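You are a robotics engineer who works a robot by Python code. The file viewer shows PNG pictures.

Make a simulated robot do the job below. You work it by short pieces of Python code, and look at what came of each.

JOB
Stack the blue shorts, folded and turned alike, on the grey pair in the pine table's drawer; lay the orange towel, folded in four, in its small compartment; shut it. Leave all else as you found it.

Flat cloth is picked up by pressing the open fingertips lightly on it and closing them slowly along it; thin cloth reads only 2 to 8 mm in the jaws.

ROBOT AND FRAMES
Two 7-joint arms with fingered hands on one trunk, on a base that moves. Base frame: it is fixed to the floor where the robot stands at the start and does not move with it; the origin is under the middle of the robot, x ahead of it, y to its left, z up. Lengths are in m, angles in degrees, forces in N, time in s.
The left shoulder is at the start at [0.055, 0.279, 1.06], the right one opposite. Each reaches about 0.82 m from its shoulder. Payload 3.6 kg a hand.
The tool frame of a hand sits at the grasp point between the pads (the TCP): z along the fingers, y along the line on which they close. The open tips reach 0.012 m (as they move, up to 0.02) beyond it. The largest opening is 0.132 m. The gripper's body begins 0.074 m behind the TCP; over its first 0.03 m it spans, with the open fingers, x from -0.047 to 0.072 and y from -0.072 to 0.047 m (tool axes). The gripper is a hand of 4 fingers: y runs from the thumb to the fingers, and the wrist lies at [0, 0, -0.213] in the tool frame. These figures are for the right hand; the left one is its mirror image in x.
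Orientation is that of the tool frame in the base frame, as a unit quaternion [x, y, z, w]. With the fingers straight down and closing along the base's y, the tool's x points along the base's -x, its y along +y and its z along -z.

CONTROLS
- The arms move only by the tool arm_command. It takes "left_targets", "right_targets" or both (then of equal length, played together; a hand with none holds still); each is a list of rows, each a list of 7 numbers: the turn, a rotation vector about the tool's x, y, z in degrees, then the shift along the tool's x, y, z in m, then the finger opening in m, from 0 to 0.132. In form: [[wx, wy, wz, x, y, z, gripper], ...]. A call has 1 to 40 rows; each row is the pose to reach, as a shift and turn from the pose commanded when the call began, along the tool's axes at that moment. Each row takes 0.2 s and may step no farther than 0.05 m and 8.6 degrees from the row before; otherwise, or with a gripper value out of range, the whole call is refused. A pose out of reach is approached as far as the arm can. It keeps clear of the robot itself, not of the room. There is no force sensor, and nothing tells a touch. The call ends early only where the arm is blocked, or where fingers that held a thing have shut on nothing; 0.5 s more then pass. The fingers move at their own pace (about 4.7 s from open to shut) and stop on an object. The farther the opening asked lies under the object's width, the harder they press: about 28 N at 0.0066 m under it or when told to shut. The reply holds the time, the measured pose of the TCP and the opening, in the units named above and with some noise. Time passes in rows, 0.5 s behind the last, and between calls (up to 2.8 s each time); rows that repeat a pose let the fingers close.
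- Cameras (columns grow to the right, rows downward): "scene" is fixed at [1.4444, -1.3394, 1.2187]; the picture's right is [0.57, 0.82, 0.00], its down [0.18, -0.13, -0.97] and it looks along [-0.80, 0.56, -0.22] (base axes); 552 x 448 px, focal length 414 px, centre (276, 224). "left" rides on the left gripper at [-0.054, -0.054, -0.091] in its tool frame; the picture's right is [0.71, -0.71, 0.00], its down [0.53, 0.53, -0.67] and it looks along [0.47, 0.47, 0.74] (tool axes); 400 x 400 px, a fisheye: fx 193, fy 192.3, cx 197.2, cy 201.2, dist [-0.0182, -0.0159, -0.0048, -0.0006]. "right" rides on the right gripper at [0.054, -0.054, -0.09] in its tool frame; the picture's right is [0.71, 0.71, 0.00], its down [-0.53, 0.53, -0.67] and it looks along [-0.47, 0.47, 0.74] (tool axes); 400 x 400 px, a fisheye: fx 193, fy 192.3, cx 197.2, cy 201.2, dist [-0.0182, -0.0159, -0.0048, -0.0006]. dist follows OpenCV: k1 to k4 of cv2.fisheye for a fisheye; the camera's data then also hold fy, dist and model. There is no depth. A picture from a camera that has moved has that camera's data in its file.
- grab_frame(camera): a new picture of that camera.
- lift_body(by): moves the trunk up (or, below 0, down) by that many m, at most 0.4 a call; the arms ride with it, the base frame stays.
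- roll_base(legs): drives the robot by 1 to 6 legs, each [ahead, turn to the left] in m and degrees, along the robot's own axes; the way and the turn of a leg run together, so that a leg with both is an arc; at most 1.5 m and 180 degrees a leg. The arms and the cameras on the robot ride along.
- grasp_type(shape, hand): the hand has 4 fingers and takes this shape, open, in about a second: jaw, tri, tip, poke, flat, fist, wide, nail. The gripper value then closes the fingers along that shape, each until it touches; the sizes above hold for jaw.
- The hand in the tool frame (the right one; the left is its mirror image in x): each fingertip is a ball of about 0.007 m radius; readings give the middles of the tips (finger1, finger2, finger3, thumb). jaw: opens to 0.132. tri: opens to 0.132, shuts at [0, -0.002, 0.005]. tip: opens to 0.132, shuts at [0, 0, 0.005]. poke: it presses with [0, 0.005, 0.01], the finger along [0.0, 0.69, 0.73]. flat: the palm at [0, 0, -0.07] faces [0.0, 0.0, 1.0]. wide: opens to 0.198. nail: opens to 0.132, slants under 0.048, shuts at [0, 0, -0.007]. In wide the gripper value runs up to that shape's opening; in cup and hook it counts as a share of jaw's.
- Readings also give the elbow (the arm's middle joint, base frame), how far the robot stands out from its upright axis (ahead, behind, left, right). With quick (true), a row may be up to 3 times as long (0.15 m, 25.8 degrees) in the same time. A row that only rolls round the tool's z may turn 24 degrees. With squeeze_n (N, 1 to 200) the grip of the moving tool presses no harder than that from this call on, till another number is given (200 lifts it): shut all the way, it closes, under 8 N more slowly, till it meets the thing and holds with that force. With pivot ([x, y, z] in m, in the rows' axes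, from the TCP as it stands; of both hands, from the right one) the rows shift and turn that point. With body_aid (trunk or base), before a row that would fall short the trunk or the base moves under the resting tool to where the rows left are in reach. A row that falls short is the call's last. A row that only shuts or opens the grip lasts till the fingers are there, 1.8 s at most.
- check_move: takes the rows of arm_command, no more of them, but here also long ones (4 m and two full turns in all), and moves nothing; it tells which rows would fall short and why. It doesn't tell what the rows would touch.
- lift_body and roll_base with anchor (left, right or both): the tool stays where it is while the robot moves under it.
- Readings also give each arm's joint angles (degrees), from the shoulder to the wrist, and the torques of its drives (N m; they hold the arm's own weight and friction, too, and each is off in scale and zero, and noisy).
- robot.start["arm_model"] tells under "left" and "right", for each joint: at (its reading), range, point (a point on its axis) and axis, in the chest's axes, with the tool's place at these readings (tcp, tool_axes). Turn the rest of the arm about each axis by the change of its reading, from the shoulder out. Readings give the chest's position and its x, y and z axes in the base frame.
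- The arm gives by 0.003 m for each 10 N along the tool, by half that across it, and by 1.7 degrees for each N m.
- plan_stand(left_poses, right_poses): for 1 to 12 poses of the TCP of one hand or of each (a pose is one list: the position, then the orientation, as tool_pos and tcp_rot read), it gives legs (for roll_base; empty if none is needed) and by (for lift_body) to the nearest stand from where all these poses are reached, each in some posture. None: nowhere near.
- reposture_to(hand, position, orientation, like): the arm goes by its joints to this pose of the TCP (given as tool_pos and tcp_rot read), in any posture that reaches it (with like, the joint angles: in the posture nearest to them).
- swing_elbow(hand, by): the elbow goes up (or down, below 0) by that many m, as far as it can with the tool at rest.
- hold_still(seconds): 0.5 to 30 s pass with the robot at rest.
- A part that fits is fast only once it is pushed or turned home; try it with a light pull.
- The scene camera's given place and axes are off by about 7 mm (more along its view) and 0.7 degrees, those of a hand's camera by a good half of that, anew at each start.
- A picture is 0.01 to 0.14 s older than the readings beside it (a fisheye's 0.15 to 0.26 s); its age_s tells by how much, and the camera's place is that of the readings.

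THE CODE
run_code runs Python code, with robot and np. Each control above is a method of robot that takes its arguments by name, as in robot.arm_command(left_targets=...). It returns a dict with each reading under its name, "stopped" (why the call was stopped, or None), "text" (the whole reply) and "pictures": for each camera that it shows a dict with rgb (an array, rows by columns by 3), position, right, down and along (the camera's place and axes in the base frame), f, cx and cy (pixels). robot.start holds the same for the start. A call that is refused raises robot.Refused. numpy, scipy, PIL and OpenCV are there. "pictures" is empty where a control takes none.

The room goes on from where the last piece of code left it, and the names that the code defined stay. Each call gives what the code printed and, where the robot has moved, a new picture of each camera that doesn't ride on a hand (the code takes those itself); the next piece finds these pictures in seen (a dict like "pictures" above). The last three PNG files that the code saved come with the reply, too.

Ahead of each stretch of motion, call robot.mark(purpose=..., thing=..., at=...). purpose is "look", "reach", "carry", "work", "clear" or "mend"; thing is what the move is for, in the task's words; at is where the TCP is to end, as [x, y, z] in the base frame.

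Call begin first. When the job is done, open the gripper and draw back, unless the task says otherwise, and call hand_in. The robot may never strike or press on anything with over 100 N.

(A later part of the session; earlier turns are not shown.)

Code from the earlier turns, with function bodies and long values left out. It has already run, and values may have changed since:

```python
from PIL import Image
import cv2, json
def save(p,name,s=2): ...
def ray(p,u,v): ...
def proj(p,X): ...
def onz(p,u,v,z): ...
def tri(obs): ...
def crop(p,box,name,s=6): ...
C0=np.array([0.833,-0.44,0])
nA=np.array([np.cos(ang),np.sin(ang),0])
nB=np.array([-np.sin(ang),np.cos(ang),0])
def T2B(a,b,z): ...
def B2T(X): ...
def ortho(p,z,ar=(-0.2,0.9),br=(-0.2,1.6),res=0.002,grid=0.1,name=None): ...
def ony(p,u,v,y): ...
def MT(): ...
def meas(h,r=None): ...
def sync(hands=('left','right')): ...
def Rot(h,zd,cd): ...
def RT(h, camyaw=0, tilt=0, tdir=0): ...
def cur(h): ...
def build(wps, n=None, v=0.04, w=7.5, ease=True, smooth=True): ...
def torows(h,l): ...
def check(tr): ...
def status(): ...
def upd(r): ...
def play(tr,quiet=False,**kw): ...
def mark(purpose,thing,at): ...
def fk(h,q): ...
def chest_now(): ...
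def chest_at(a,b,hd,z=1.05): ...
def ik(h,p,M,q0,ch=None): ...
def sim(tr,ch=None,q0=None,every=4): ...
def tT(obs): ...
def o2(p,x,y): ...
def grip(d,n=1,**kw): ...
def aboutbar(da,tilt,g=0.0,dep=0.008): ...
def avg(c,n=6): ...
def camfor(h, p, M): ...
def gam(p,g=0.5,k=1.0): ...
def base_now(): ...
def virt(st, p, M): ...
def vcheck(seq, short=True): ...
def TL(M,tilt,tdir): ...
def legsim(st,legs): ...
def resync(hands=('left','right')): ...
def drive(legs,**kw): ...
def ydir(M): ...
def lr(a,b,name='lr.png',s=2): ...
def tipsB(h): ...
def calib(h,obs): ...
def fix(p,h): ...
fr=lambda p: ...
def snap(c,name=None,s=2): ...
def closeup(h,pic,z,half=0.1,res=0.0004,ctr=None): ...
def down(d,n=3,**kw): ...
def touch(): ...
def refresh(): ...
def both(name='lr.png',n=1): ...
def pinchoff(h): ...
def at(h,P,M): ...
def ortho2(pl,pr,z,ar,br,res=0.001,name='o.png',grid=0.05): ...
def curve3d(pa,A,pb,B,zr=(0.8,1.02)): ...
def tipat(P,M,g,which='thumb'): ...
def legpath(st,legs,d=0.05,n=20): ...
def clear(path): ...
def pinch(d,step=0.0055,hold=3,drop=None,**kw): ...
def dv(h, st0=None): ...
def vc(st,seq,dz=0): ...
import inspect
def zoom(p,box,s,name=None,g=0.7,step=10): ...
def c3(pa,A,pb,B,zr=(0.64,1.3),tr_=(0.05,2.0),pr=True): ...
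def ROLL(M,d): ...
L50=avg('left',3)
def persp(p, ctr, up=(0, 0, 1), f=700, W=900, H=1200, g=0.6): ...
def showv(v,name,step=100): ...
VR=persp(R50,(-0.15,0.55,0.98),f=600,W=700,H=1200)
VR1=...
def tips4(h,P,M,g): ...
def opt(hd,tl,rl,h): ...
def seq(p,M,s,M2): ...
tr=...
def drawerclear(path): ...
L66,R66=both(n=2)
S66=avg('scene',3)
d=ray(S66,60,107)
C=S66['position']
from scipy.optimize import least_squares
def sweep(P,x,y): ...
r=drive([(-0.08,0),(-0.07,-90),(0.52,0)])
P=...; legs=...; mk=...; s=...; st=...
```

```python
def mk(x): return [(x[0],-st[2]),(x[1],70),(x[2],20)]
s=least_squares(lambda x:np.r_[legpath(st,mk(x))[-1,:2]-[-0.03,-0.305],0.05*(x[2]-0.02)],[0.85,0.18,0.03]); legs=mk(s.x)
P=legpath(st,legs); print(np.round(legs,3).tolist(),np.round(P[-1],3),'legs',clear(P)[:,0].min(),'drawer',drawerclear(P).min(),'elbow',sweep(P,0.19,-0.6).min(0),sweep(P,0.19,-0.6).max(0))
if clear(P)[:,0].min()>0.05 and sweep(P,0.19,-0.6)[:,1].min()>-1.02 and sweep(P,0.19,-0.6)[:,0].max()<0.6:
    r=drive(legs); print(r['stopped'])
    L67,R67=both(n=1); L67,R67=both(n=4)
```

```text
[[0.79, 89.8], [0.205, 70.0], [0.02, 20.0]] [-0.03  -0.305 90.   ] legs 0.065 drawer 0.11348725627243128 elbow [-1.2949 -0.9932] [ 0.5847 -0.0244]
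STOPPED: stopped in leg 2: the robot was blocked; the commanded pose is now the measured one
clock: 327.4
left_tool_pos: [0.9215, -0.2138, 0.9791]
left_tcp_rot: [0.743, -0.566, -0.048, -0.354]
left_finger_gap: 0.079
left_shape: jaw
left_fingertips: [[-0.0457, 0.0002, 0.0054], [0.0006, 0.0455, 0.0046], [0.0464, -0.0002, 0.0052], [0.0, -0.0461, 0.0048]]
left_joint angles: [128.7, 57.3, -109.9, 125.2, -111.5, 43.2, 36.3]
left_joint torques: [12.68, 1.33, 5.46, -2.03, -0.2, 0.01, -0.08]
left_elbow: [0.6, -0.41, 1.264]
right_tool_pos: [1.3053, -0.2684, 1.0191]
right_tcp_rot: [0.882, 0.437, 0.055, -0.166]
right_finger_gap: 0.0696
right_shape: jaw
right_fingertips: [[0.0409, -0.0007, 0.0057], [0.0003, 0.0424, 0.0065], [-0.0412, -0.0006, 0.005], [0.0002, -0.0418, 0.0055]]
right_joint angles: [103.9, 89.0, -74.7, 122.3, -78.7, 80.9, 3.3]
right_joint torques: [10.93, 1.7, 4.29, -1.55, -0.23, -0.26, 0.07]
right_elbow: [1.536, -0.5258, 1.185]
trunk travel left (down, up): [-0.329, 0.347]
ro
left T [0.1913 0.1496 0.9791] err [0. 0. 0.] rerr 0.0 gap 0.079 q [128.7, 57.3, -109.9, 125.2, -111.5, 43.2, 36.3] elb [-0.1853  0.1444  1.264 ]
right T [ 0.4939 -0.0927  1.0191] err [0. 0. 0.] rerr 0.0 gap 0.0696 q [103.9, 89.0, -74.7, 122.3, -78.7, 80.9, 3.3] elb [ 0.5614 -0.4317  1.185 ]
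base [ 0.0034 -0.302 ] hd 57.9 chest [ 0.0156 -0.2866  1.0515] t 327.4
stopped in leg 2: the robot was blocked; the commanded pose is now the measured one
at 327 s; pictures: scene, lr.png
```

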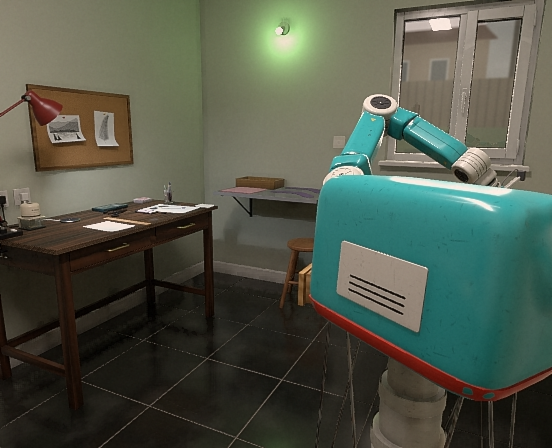

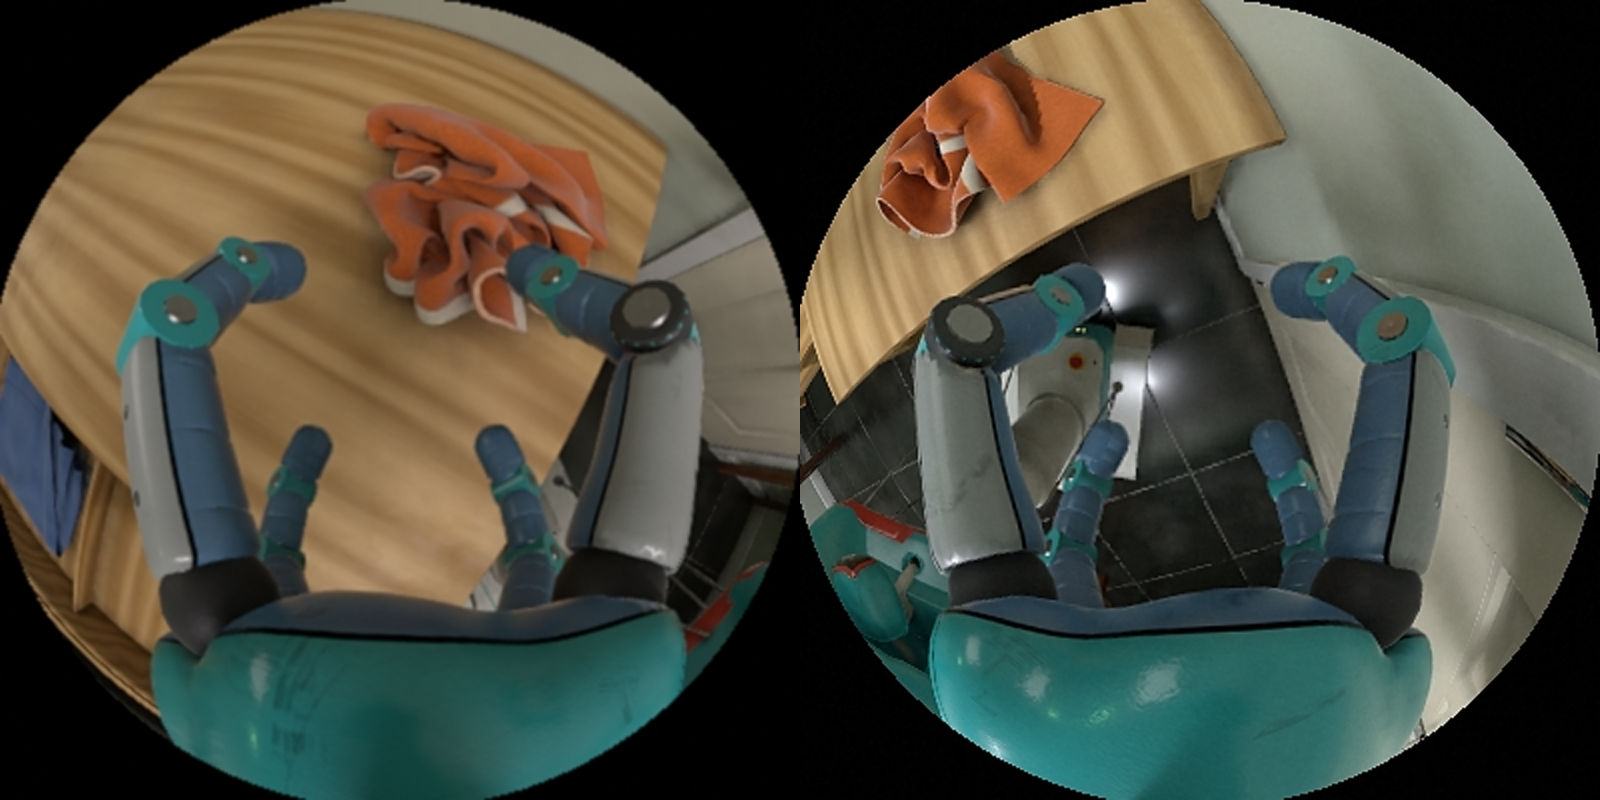

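```python
print(r['text'][900:])
a=ortho(gam(L67,0.7),0.80,ar=(-0.15,0.8),br=(-0.3,0.5),res=0.00125,grid=0.1)
b=ortho(gam(R67,0.7),0.80,ar=(-0.15,0.8),br=(-0.3,0.5),res=0.00125,grid=0.1)
Image.fromarray(np.hstack([a,b])).save('o.png')
ortho(gam(R67,0.6),0.0,ar=(-0.4,0.9),br=(-0.9,0.3),res=0.00125,grid=0.1,name='o2.png')
print(clear([base_now()]))
```

```text
bot x, y, heading: [0.9896, -0.6982, 88.5]
stands out: [0.53, 0.26, 0.47, 0.61]
chest position: [0.9923, -0.6788, 1.0515]
chest axes: [[0.0281, 0.9967, -0.0764], [-0.9996, 0.0281, 0.0], [0.0022, 0.0764, 0.9971]]
stopped in leg 2: the robot was blocked; the commanded pose is now the measured one
[[0.022 0.189]]
at 327 s; pictures: o.png, o2.png
```

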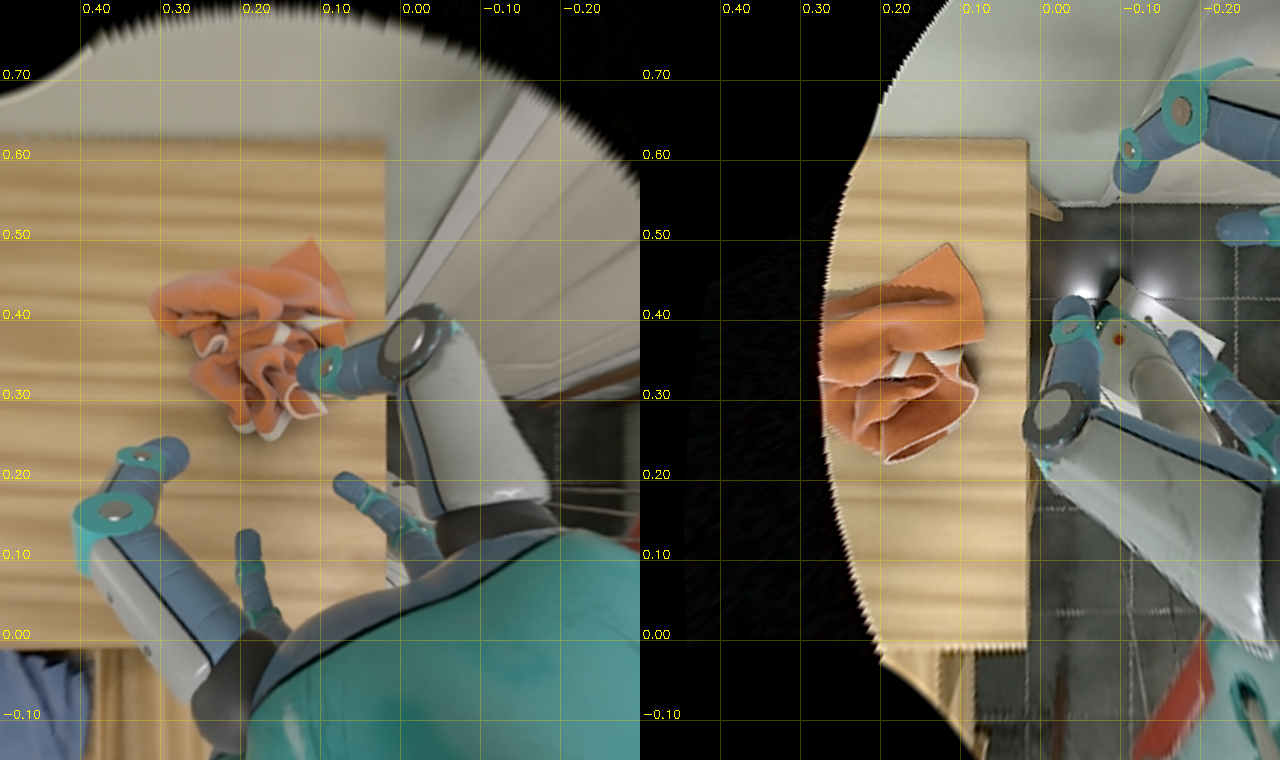

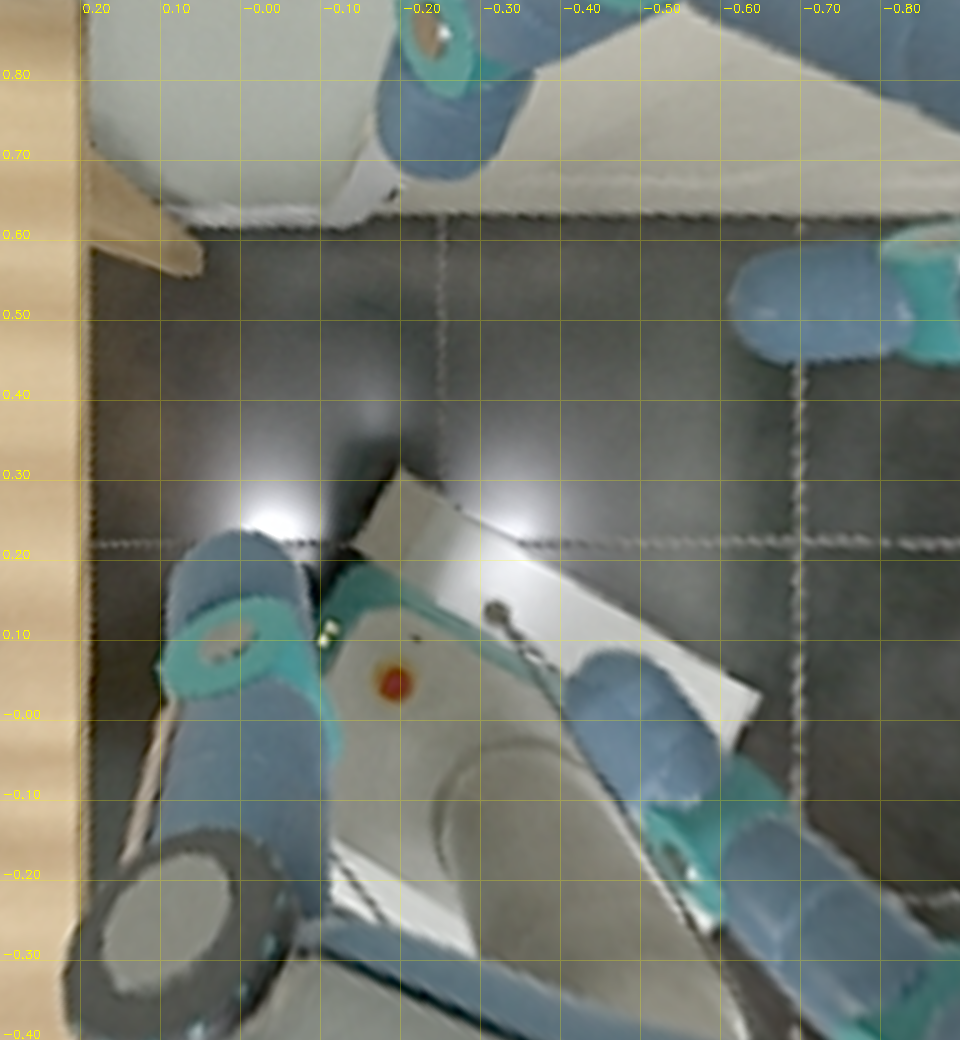

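```python
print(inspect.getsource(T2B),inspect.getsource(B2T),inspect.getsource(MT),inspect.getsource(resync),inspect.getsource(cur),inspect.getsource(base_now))
def edgefit(p,z,fixed,rng,guess,w=0.03):
    # strongest colour edge across a line; fixed='a': edge at a≈guess, along b in rng
    pts=[]
    f=p['f32']; sat=(f[...,0]-f[...,2])
    for t in np.linspace(*rng,12):
        s=np.arange(guess-w,guess+w,0.0005); prof=0
        for dt in (-0.004,-0.002,0,0.002,0.004):
            X=np.array([T2B(x,t+dt,z) if fixed=='a' else T2B(t+dt,x,z) for x in s]); uv=proj(p,X).astype(np.float32)
            prof=prof+cv2.remap(sat,uv[None,:,0],uv[None,:,1],cv2.INTER_LINEAR)[0]
        g=np.abs(np.gradient(cv2.GaussianBlur(prof[None],(0,0),2)[0])); pts.append((t,s[g.argmax()]))
    pts=np.array(pts); k=np.polyfit(pts[:,0],pts[:,1],1); print(fixed,'at ends',np.round(np.polyval(k,rng),4),'deg %.2f'%np.degrees(k[0]),'rms %.4f'%np.std(pts[:,1]-np.polyval(k,pts[:,0]))); return k
edgefit(L67,0.80,'b',(0.42,0.60),0.015); edgefit(L67,0.80,'b',(0.2,0.30),0.015); edgefit(R67,0.80,'b',(0.02,0.2),0.015); edgefit(R67,0.80,'b',(0.45,0.6),0.015)
edgefit(R67,0.80,'a',(0.03,0.08),-0.012); edgefit(R67,0.80,'a',(0.03,0.18),0.625); edgefit(L67,0.80,'a',(0.05,0.45),0.625)
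zoom(L67,(170,40,320,180),8,'zl.png',g=0.7); zoom(R67,(25,15,165,130),8,'zr.png',g=0.7);
```

```text
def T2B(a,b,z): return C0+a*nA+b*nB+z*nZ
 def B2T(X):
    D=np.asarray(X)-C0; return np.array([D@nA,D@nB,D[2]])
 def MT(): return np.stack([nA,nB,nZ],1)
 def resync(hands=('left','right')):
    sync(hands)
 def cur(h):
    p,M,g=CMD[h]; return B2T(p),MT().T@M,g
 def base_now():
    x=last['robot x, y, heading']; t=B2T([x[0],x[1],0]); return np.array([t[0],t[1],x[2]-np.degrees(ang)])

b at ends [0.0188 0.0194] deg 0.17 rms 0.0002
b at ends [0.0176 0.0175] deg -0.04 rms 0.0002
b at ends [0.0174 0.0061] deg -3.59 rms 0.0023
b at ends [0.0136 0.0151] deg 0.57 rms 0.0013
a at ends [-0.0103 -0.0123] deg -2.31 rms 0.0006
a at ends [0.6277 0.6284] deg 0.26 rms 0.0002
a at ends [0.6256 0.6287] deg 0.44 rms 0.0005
at 327 s; pictures: zl.png, zr.png
```

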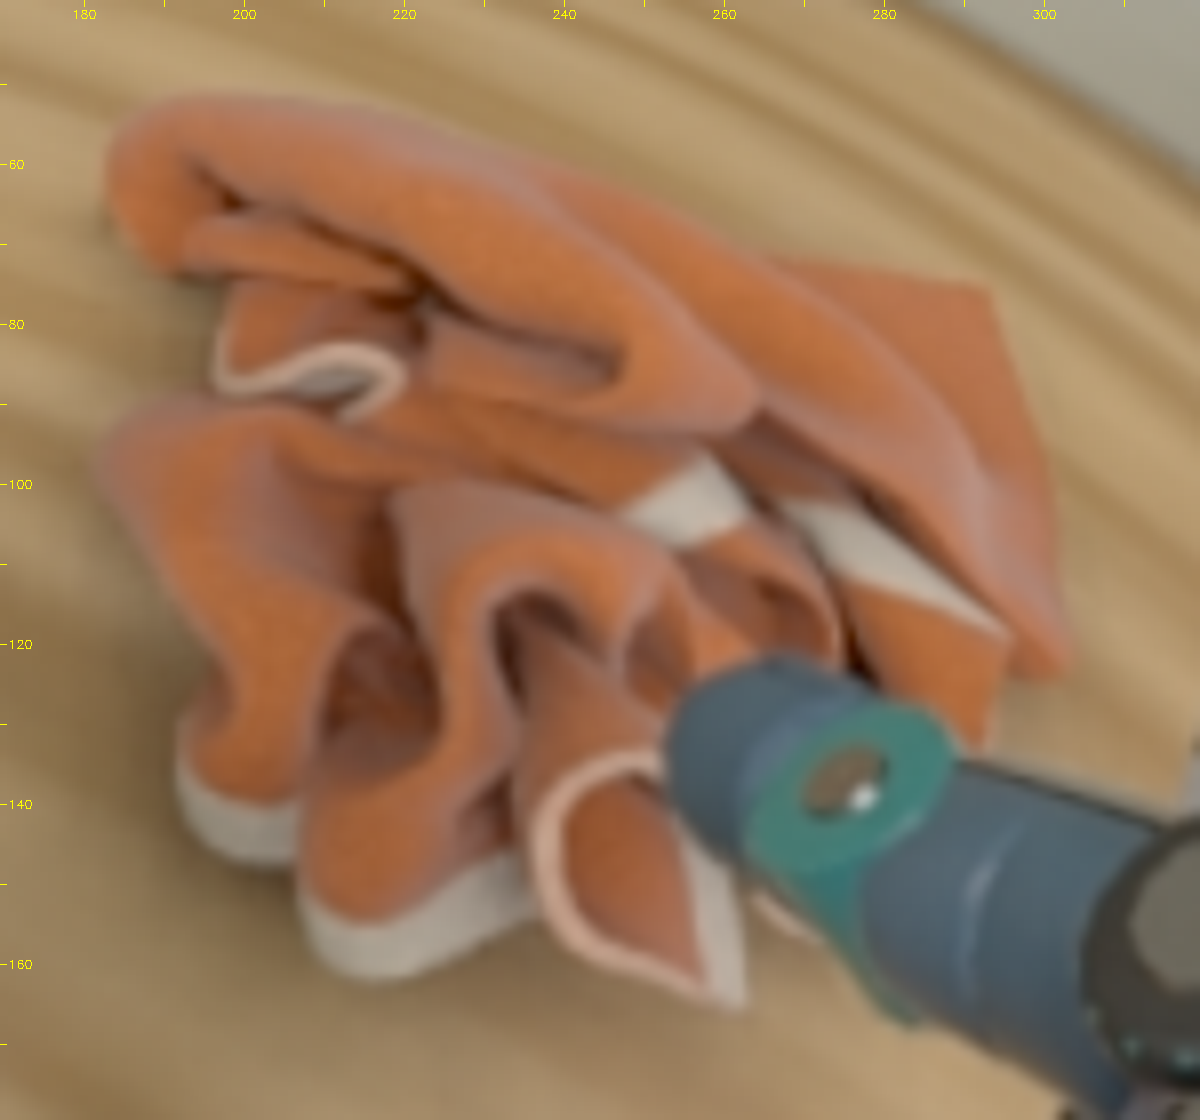

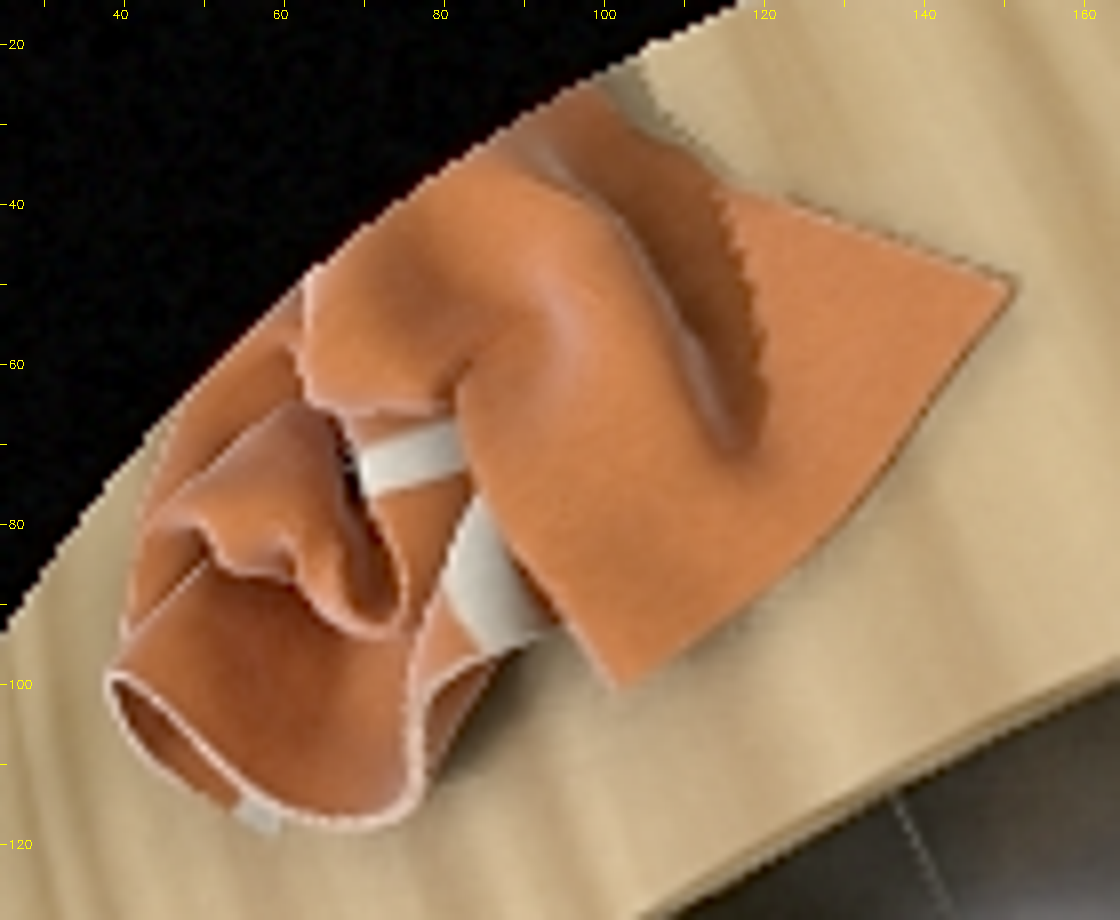

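```python
edgefit(R66,0.80,'b',(0.01,0.08),0.0); edgefit(R66,0.80,'a',(0.03,0.4),0.0,w=0.02); edgefit(L50,0.80,'b',(0.05,0.25),0.02,w=0.05); edgefit(L50,0.80,'a',(0.1,0.5),0.63)
a=ortho(gam(R66,0.7),0.80,ar=(-0.45,0.15),br=(-0.1,0.55),res=0.001,grid=0.05)
b=ortho(gam(R66,0.7),0.65,ar=(-0.45,0.15),br=(-0.1,0.55),res=0.001,grid=0.05)
Image.fromarray(np.hstack([a,b])).save('o.png')
```

```text
b at ends [0.0154 0.0125] deg -2.44 rms 0.0006
a at ends [-0.0136 -0.0142] deg -0.09 rms 0.0010
b at ends [0.0135 0.0164] deg 0.84 rms 0.0009
a at ends [0.643  0.6406] deg -0.35 rms 0.0021
at 327 s; pictures: o.png
```

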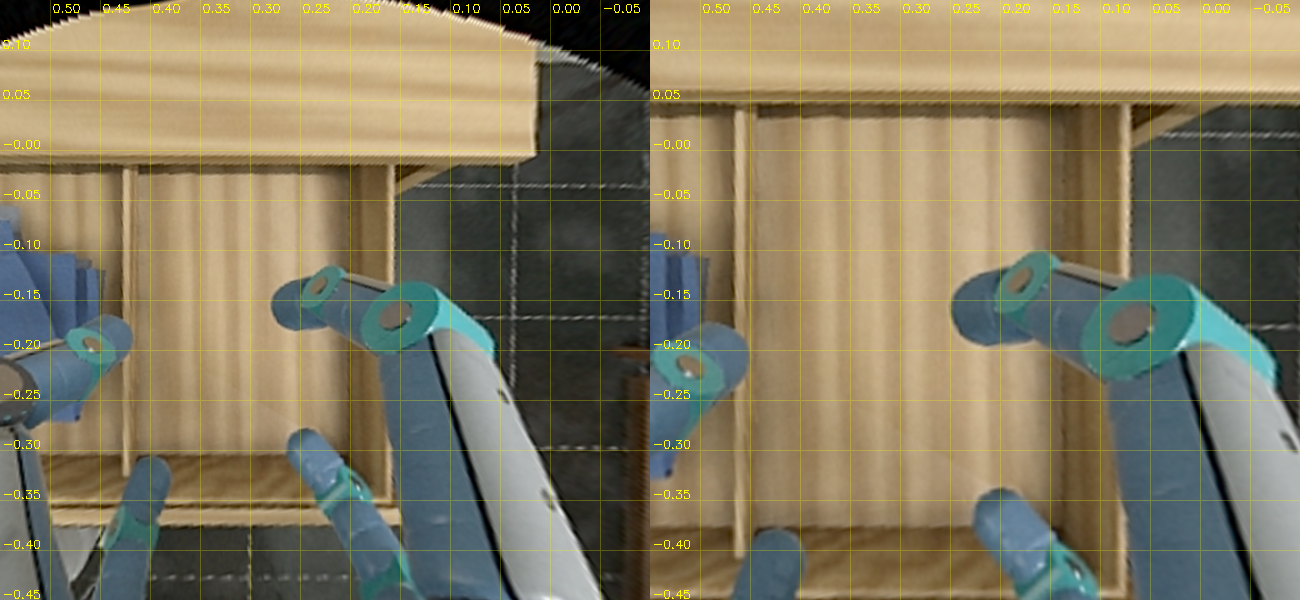

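```python
C0=C0-0.005*nA+0.003*nB; resync()
st=base_now(); print(st)
def mk(x): return [(x[0],0),(x[1],87-st[2])]
s=least_squares(lambda x:legpath(st,mk(x))[-1,:2]-[-0.10,-0.275],[-0.2,0.2]); legs=mk(s.x)
P=legpath(st,legs); print(np.round(legs,3).tolist(),np.round(P[20],3),np.round(P[-1],3),'legs',clear(P)[:,0].min(),'elbow',sweep(P,0.19,-0.61).min(0),sweep(P,0.19,-0.61)[20:].max(0),'rear',sweep(P,-0.26,-0.225).min(0))
def mk(x): return [(x[0],-8),(x[1],95-st[2])]
s=least_squares(lambda x:legpath(st,mk(x))[-1,:2]-[-0.10,-0.275],[-0.2,0.2]); legs2=mk(s.x)
P=legpath(st,legs2); print(np.round(legs2,3).tolist(),np.round(P[20],3),np.round(P[-1],3),'legs',clear(P)[:,0].min(),'elbow',sweep(P,0.19,-0.61).min(0),sweep(P,0.19,-0.61)[20:].max(0),'rear',sweep(P,-0.26,-0.225).min(0))
```

```text
[ 0.0084 -0.305  57.9   ]
[[-0.547, 0.0], [0.531, 29.1]] [-0.282 -0.769 57.9  ] [-0.1   -0.275 87.   ] legs 0.021 elbow [ 0.3353 -0.9317] [ 0.5199 -0.1172] rear [-0.23   -1.1083]
[[-0.545, -8.0], [0.523, 37.1]] [-0.318 -0.741 49.9  ] [-0.1   -0.275 87.   ] legs 0.021 elbow [ 0.2708 -0.9886] [ 0.5205 -0.1172] rear [-0.3136 -1.0848]
at 327 s; pictures: none, as the robot has not moved
```

```python
def mk(x): return [(x[0],-14),(0.0,101-st[2]),(x[1],0)]
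s=least_squares(lambda x:legpath(st,mk(x))[-1,:2]-[-0.10,-0.285],[-0.2,0.2]); legs=mk(s.x)
P=legpath(st,legs); print(np.round(legs,3).tolist(),np.round(P[20],3),np.round(P[-1],3),'legs',clear(P)[:,0].min(),'elbow',sweep(P,0.19,-0.61)[:4,0],sweep(P,0.19,-0.61)[20:].max(0),'hand',sweep(P,0.53,-0.36)[:,0].max(),'rear',sweep(P,-0.26,-0.225).min(0))
mark('mend','stand for the orange towel',(0.2,0.15,1.02))
r=drive(legs[:2]); print(r['stopped'])
if not r['stopped']:
    st=base_now(); d=(-0.282-st[1])/np.sin(np.radians(st[2])); print(d,st[0]+d*np.cos(np.radians(st[2])))
    r=drive([(d,0)]); print(r['stopped'])
    L68,R68=both(n=1); L68,R68=both(n=4)
```

```text
[[-0.227, -14.0], [0.0, 43.1], [0.204, 0.0]] [-0.144 -0.473 43.9  ] [-0.1   -0.285 87.   ] legs 0.021 elbow [0.6261 0.6174 0.6086 0.5995] [ 0.5191 -0.1272] hand 0.5949628467242252 rear [-0.1754 -0.8216]
left T [-0.1633  0.0051  0.9793] err [0. 0. 0.] rerr 0.0 gap 0.079 q [128.6, 57.6, -109.9, 125.3, -111.5, 43.2, 36.1] elb [-0.4902 -0.184   1.264 ]
right T [ 0.2193 -0.0593  1.0191] err [0. 0. 0.] rerr 0.0 gap 0.0696 q [103.9, 88.8, -74.6, 122.4, -78.8, 80.9, 3.5] elb [ 0.4447 -0.3223  1.185 ]
base [-0.1021 -0.477 ] hd 87.2 chest [-0.1026 -0.4616  1.0514] t 331.8
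None
0.19522433361965627 -0.09255835480243649
left T [-0.1563  0.198   0.9796] err [0. 0. 0.] rerr 0.0 gap 0.079 q [128.6, 57.5, -109.9, 125.3, -111.6, 43.2, 36.1] elb [-0.4823  0.0099  1.2639]
right T [0.2262 0.1339 1.0194] err [0. 0. 0.] rerr 0.0 gap 0.0696 q [103.9, 88.8, -74.6, 122.4, -78.7, 81.0, 3.5] elb [ 0.4518 -0.1276  1.1851]
base [-0.0943 -0.2856] hd 86.9 chest [-0.0949 -0.2688  1.0514] t 333.9
None
at 334 s; pictures: scene, lr.png
```

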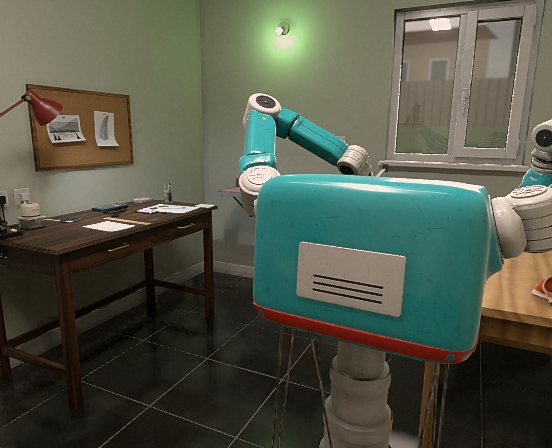

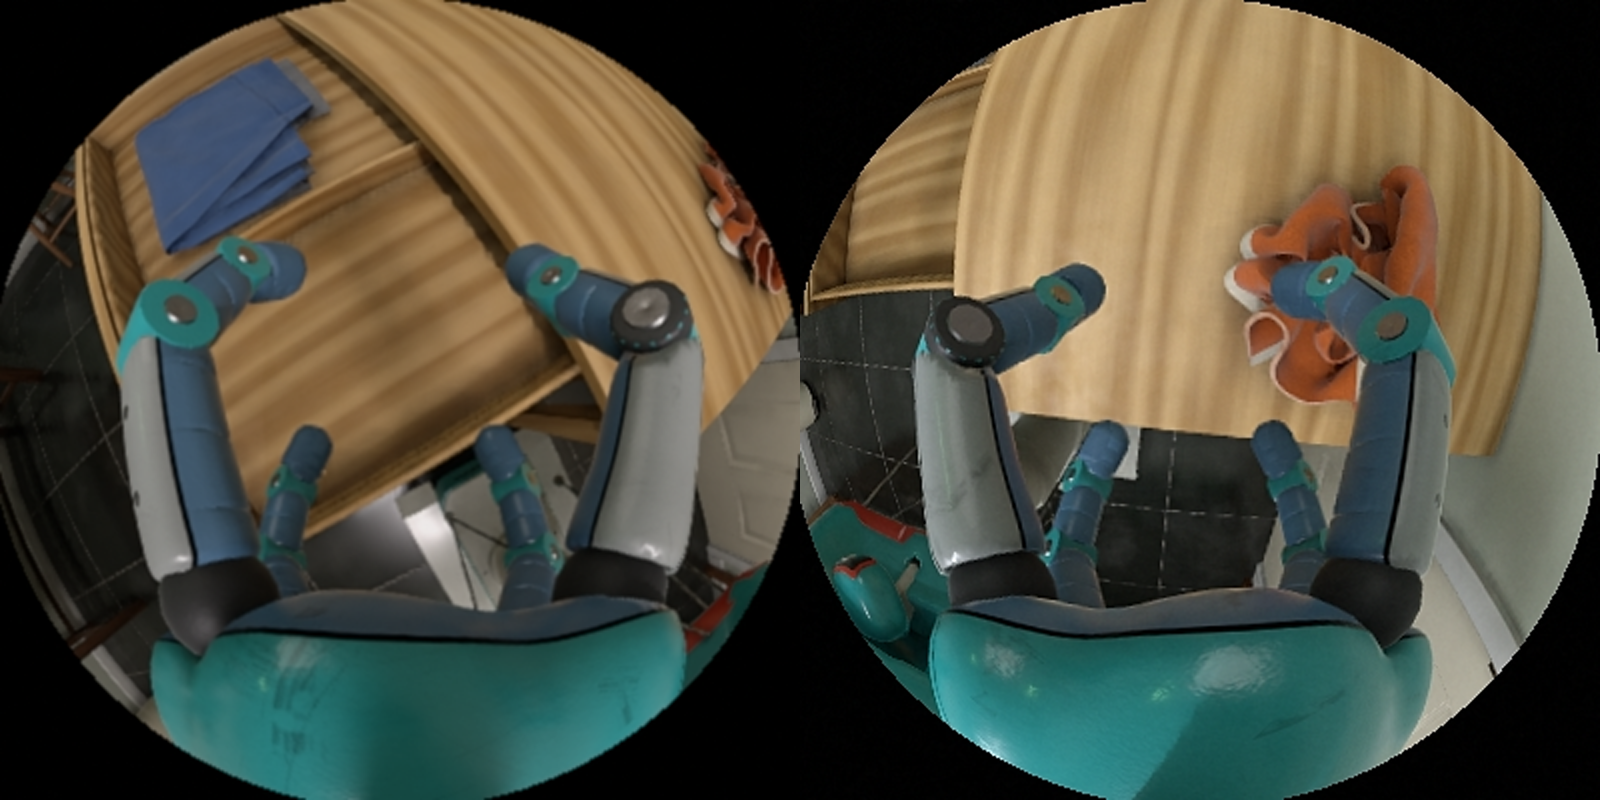

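```python
edgefit(R68,0.80,'b',(0.08,0.2),0.014); edgefit(R68,0.80,'a',(0.13,0.4),-0.006,w=0.02); edgefit(R68,0.80,'a',(0.05,0.3),0.633,w=0.02)
print('corner'); tT([(L67,293,75.5),(R67,151.5,50)])
print('vertex'); tT([(L67,303,123),(R67,102,100)])
print('B'); c3(R67,[(144,60),(135,74),(126,83),(118,90),(110,96)],L67,[(293,75),(297,88),(301,100),(302,112),(304,122)],tr_=(0.1,0.6),zr=(0.79,0.95))
print('C'); c3(R67,[(96,92),(88,80),(82,66)],L67,[(303,123),(297,118),(288,108),(276,98),(265,91)],tr_=(0.1,0.6),zr=(0.79,0.95))
print('white tip'); tT([(L67,262,165.5),(R67,57,118),(R68,225,182)])
zoom(R68,(205,75,330,215),8,'zr.png',g=0.7);
```

```text
b at ends [0.0136 0.0145] deg 0.41 rms 0.0009
a at ends [-0.0087 -0.0149] deg -1.31 rms 0.0027
a at ends [0.628 0.633] deg 1.15 rms 0.0005
corner
[0.5019 0.1089 0.8069] [[np.float64(-0.2), np.float64(-0.4)], [np.float64(-0.0), np.float64(0.4)]]
vertex
[0.3915 0.0601 0.8217] [[np.float64(0.0), np.float64(-0.0)], [np.float64(-0.0), np.float64(0.0)]]
B
(144, 60) [0.483 0.097 0.806] res 0.1
(135, 74) [0.459 0.079 0.804] res 0.1
(126, 83) [0.438 0.07  0.807] res 0.1
(118, 90) [0.421 0.065 0.809] res 0.0
(110, 96) [0.406 0.061 0.815] res 0.1
C
(96, 92) [0.389 0.079 0.828] res 0.1
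(88, 80) [0.388 0.106 0.839] res 0.1
(82, 66) [0.387 0.14  0.844] res 0.1
white tip
[0.2823 0.0917 0.818 ] [[np.float64(-0.4), np.float64(0.4)], [np.float64(-0.3), np.float64(1.0)], [np.float64(1.3), np.float64(-0.6)]]
at 334 s; pictures: zr.png
```

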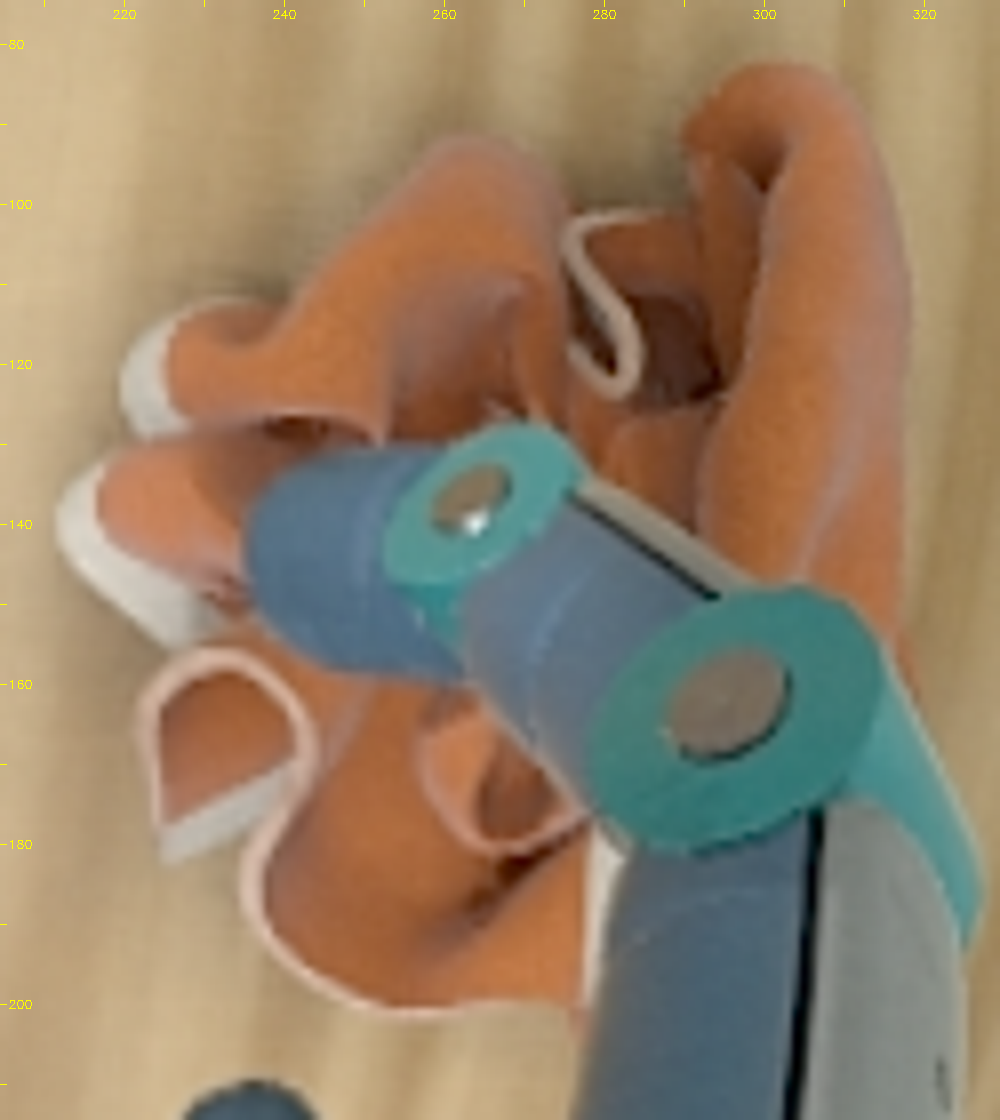

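```python
E68=[(224.5,178),(223,170),(222.5,163),(227,157),(233,156),(240,161),(243,168),(240,175),(235,182),(235,190),(245,199),(260,201),(277,200)]
print('side edge vs L67'); c3(R68,E68[:6],L67,[(257,163),(247,160),(240,155),(237,146),(239,138),(246,134),(252,134)],tr_=(0.1,0.6),zr=(0.79,0.92))
print('vs R67 a'); c3(R68,E68[:5],R67,[(55,114),(48,112),(42,106),(38.5,100)],tr_=(0.1,0.6),zr=(0.79,0.92))
print('vs R67 b'); c3(R68,E68[4:],R67,[(38.5,100),(42,99),(50,107),(58,115),(68,117),(76,114),(77,100),(80,88)],tr_=(0.1,0.6),zr=(0.79,0.92))
print('white edge'); c3(R68,[(226,182),(232,179),(238,176)],L67,[(262,166),(262,155),(260,147)],tr_=(0.1,0.6),zr=(0.79,0.92))
print(B2T(L67['position']),B2T(R67['position']),B2T(R68['position']),B2T(L68['position']))
zoom(L68,(340,60,400,160),10,'zl.png',g=0.7);
```

```text
side edge vs L67
(224.5, 178) [0.274 0.103 0.844] res 0.6
(223, 170) [0.269 0.116 0.847] res 0.0
(222.5, 163) [0.265 0.129 0.862] res 0.1
(227, 157) [0.267 0.14  0.876] res 0.8
(233, 156) [0.285 0.137 0.825] res 0.0
(240, 161) [0.285 0.138 0.879] res 0.0
vs R67 a
(224.5, 178) [0.278 0.097 0.818] res 3.9
(223, 170) [0.275 0.109 0.809] res 0.3
(222.5, 163) [0.27  0.124 0.828] res 0.0
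(227, 157) [0.273 0.136 0.844] res 0.1
(233, 156) [0.279 0.14  0.856] res 0.0
vs R67 b
(233, 156) [0.282 0.139 0.843] res 0.0
(240, 161) [0.29  0.135 0.856] res 0.0
(243, 168) [0.296 0.125 0.859] res 0.1
(240, 175) [0.296 0.112 0.847] res 0.1
(235, 182) [0.295 0.095 0.829] res 0.1
(235, 190) [0.302 0.076 0.809] res 2.8
(245, 199) [0.317 0.068 0.83 ] res 1.8
(260, 201) [0.325 0.085 0.879] res 0.0
(277, 200) [0.365 0.081 0.853] res 0.1
white edge
(226, 182) [0.281 0.092 0.823] res 0.2
(232, 179) [0.282 0.108 0.862] res 0.0
(238, 176) [0.294 0.11  0.846] res 0.0
[0.1892 0.1444 1.0887] [ 0.5159 -0.0619  1.1278] [0.2248 0.1714 1.1283] [-0.1614  0.1923  1.0891]
at 334 s; pictures: zl.png
```

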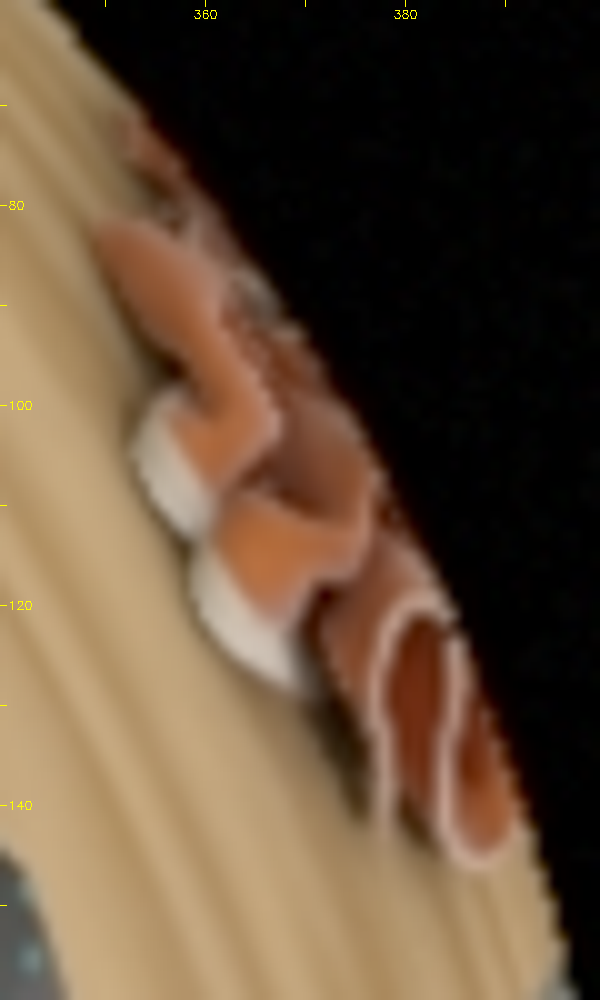

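```python
MRt=opt(32,42,35,'right'); print(np.round(MRt@np.array([0.707,-0.707,0]),2),np.round(MRt[:,2],2))
G=np.array([0.287,0.112,0.826]); Pre=G-0.05*MRt[:,2]
tr=build({'right':[(Pre+[-0.005,0,0.04],MRt,0.035),(Pre,MRt,0.028)]})
r=check(tr); sim(tr,every=4)
if 'every row' in r['text']:
    mark('reach','orange towel (corner)',G)
    r=play(tr)
    L69,R69=both(n=1); L69,R69=both(n=4); zoom(R69,(110,60,290,240),6,'zr.png',g=0.7)
```

```text
[ 0.82 -0.16  0.55] [ 0.57  0.35 -0.74]
every row is in reach
right fingertips at the last pose, as now bent (base frame): [[1.041, -0.238, 0.864], [0.995, -0.254, 0.831], [0.964, -0.21, 0.854], [1.01, -0.193, 0.887]]
right 0 [0.226 0.132 1.019] [104.  89. -75. 124. -80.  81.   7.] e 0.0 0.0 elb [ 0.45 -0.13  1.19]
right 4 [0.23  0.113 1.008] [105.  89. -76. 135. -92.  84.  46.] e 0.0 0.0 elb [ 0.45 -0.13  1.19]
right 8 [0.238 0.1   0.976] [ 101.   83.  -78.  142. -104.   96.   85.] e 0.0 0.0 elb [ 0.44 -0.1   1.18]
right 12 [0.25  0.095 0.923] [  86.   71.  -73.  141. -113.  113.  119.] e 0.0 0.0 elb [ 0.42 -0.04  1.12]
right 15 [0.259 0.094 0.863] [  82.   67.  -83.  138. -122.  111.  132.] e 0.0 0.0 elb [ 0.41 -0.03  1.09]
left T [-0.1564  0.1985  0.9792] err [-0.0001  0.0005 -0.0004] rerr 0.2 gap 0.079 q [128.6, 57.5, -109.9, 125.3, -111.6, 43.2, 36.1] elb [-0.4823  0.0099  1.2639]
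right T [0.2583 0.0944 0.8627] err [-0.0004  0.0002 -0.0005] rerr 0.1 gap 0.0264 q [94.5, 67.5, -97.2, 138.5, -118.4, 103.2, 136.5] elb [ 0.4016 -0.026   1.1328]
base [-0.0943 -0.2856] hd 86.9 chest [-0.0951 -0.2683  1.0516] t 337.5
at 337 s; pictures: scene, lr.png, zr.png
```

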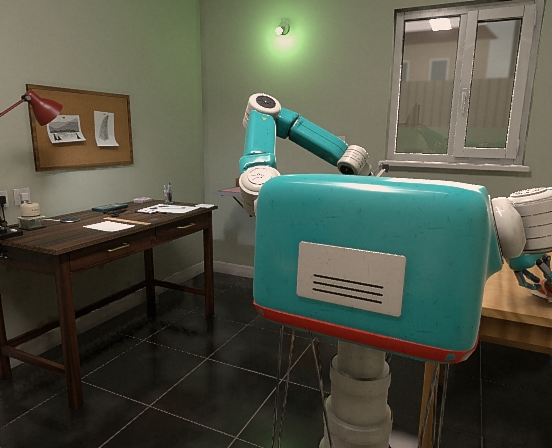

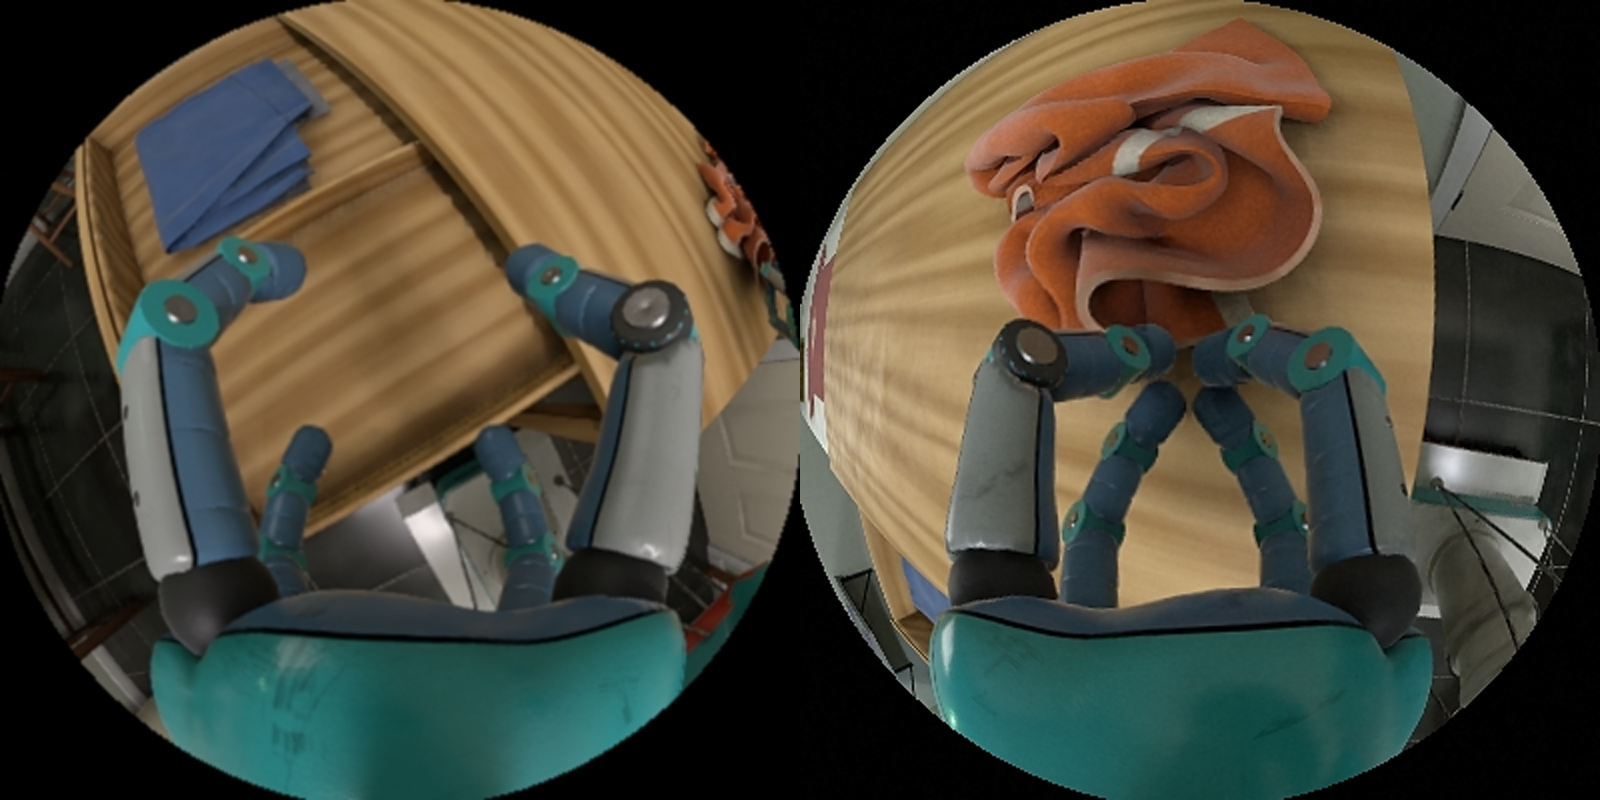

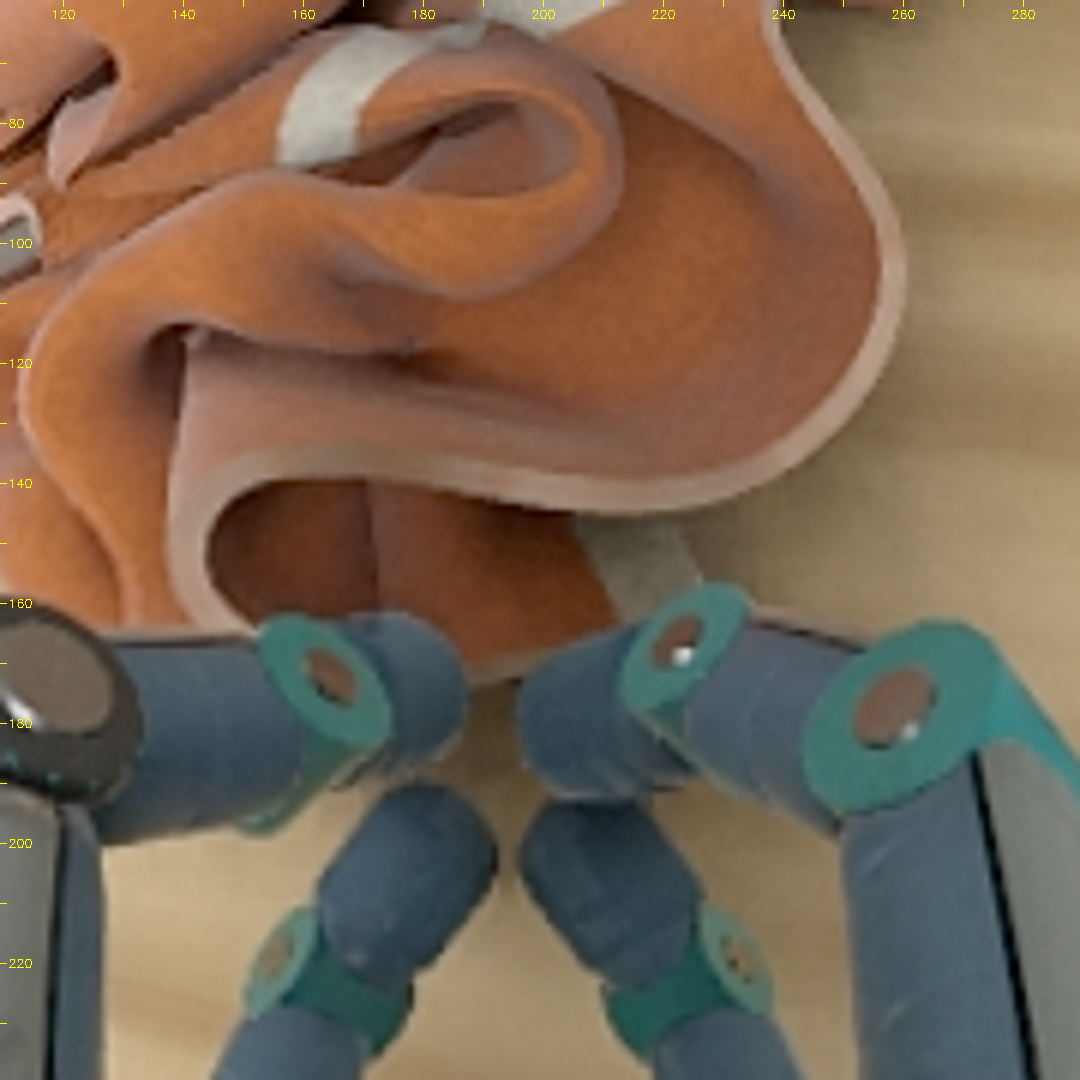

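```python
E69=[(191,171),(152,165),(143,157),(142,146),(150,138),(165,136),(185,139),(210,142.5),(235,139),(252,122),(258,104),(251,86),(241,72),(239,55)]
print('vs R68 a'); c3(R69,E69[:4],R68,E68[:5],tr_=(0.08,0.3),zr=(0.79,0.92))
print('vs R68 b'); c3(R69,E69[3:],R68,E68[3:],tr_=(0.08,0.3),zr=(0.79,0.92))
print('vs R67'); Eb=c3(R69,E69[3:],R67,[(38.5,100),(42,99),(50,107),(58,115),(68,117),(76,114),(77,100),(78,90),(82,80)],tr_=(0.08,0.3),zr=(0.79,0.92))
print('corner2'); tT([(R69,239.5,53.5),(L67,296,119)])
for X in [(0.282,0.092,0.818),(0.275,0.105,0.83),(0.27,0.124,0.84)]: print(X,proj(R69,T2B(*X)))
print('white outer edge'); c3(R69,[(221,146),(226,156)],R68,[(226,182),(238,176),(245,172)],tr_=(0.08,0.3),zr=(0.79,0.92))
zoom(R69,(70,0,280,120),6,'zr.png',g=0.7);
print([np.round(t,3) for t in tips4('right',G,MRt,0.028)])
```

```text
vs R68 a
(191, 171) [0.274 0.123 0.809] res 0.0
(152, 165) [0.276 0.138 0.848] res 0.0
(143, 157) [0.281 0.141 0.856] res 1.2
(142, 146) [0.289 0.141 0.858] res 7.0
vs R68 b
(142, 146) [0.283 0.116 0.889] res 0.0
(150, 138) [0.293 0.129 0.865] res 0.0
(165, 136) [0.295 0.122 0.858] res 0.0
(185, 139) [0.302 0.126 0.818] res 0.0
(210, 142.5) [0.296 0.099 0.83 ] res 0.0
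(235, 139) [0.299 0.08  0.828] res 0.1
(252, 122) [0.315 0.068 0.822] res 0.1
(258, 104) [0.333 0.064 0.818] res 0.1
(251, 86) [0.344 0.068 0.831] res 0.1
(241, 72) [0.351 0.074 0.842] res 0.1
(239, 55) [0.372 0.076 0.838] res 0.1
vs R67
(142, 146) [0.288 0.137 0.863] res 0.0
(150, 138) [0.294 0.132 0.861] res 0.0
(165, 136) [0.296 0.123 0.856] res 0.1
(185, 139) [0.295 0.112 0.845] res 0.1
(210, 142.5) [0.295 0.098 0.832] res 0.0
(235, 139) [0.303 0.083 0.813] res 0.0
(252, 122) [0.322 0.071 0.803] res 2.5
(258, 104) [0.332 0.064 0.821] res 2.4
(251, 86) [0.33  0.065 0.855] res 0.1
(241, 72) [0.351 0.074 0.841] res 0.0
(239, 55) [0.36  0.073 0.853] res 0.0
corner2
[0.3813 0.0771 0.8308] [[np.float64(-0.0), np.float64(-1.1)], [np.float64(-0.4), np.float64(0.5)]]
(0.282, 0.092, 0.818) [221.6088 162.3622]
(0.275, 0.105, 0.83) [200.4957 168.89  ]
(0.27, 0.124, 0.84) [172.0737 173.3598]
white outer edge
(221, 146) [0.298 0.097 0.806] res 0.1
(226, 156) [0.289 0.091 0.808] res 0.0
[array([0.303, 0.097, 0.825]), array([0.278, 0.102, 0.809]), array([0.276, 0.13 , 0.821]), array([0.3  , 0.125, 0.837])]
at 337 s; pictures: zr.png
```

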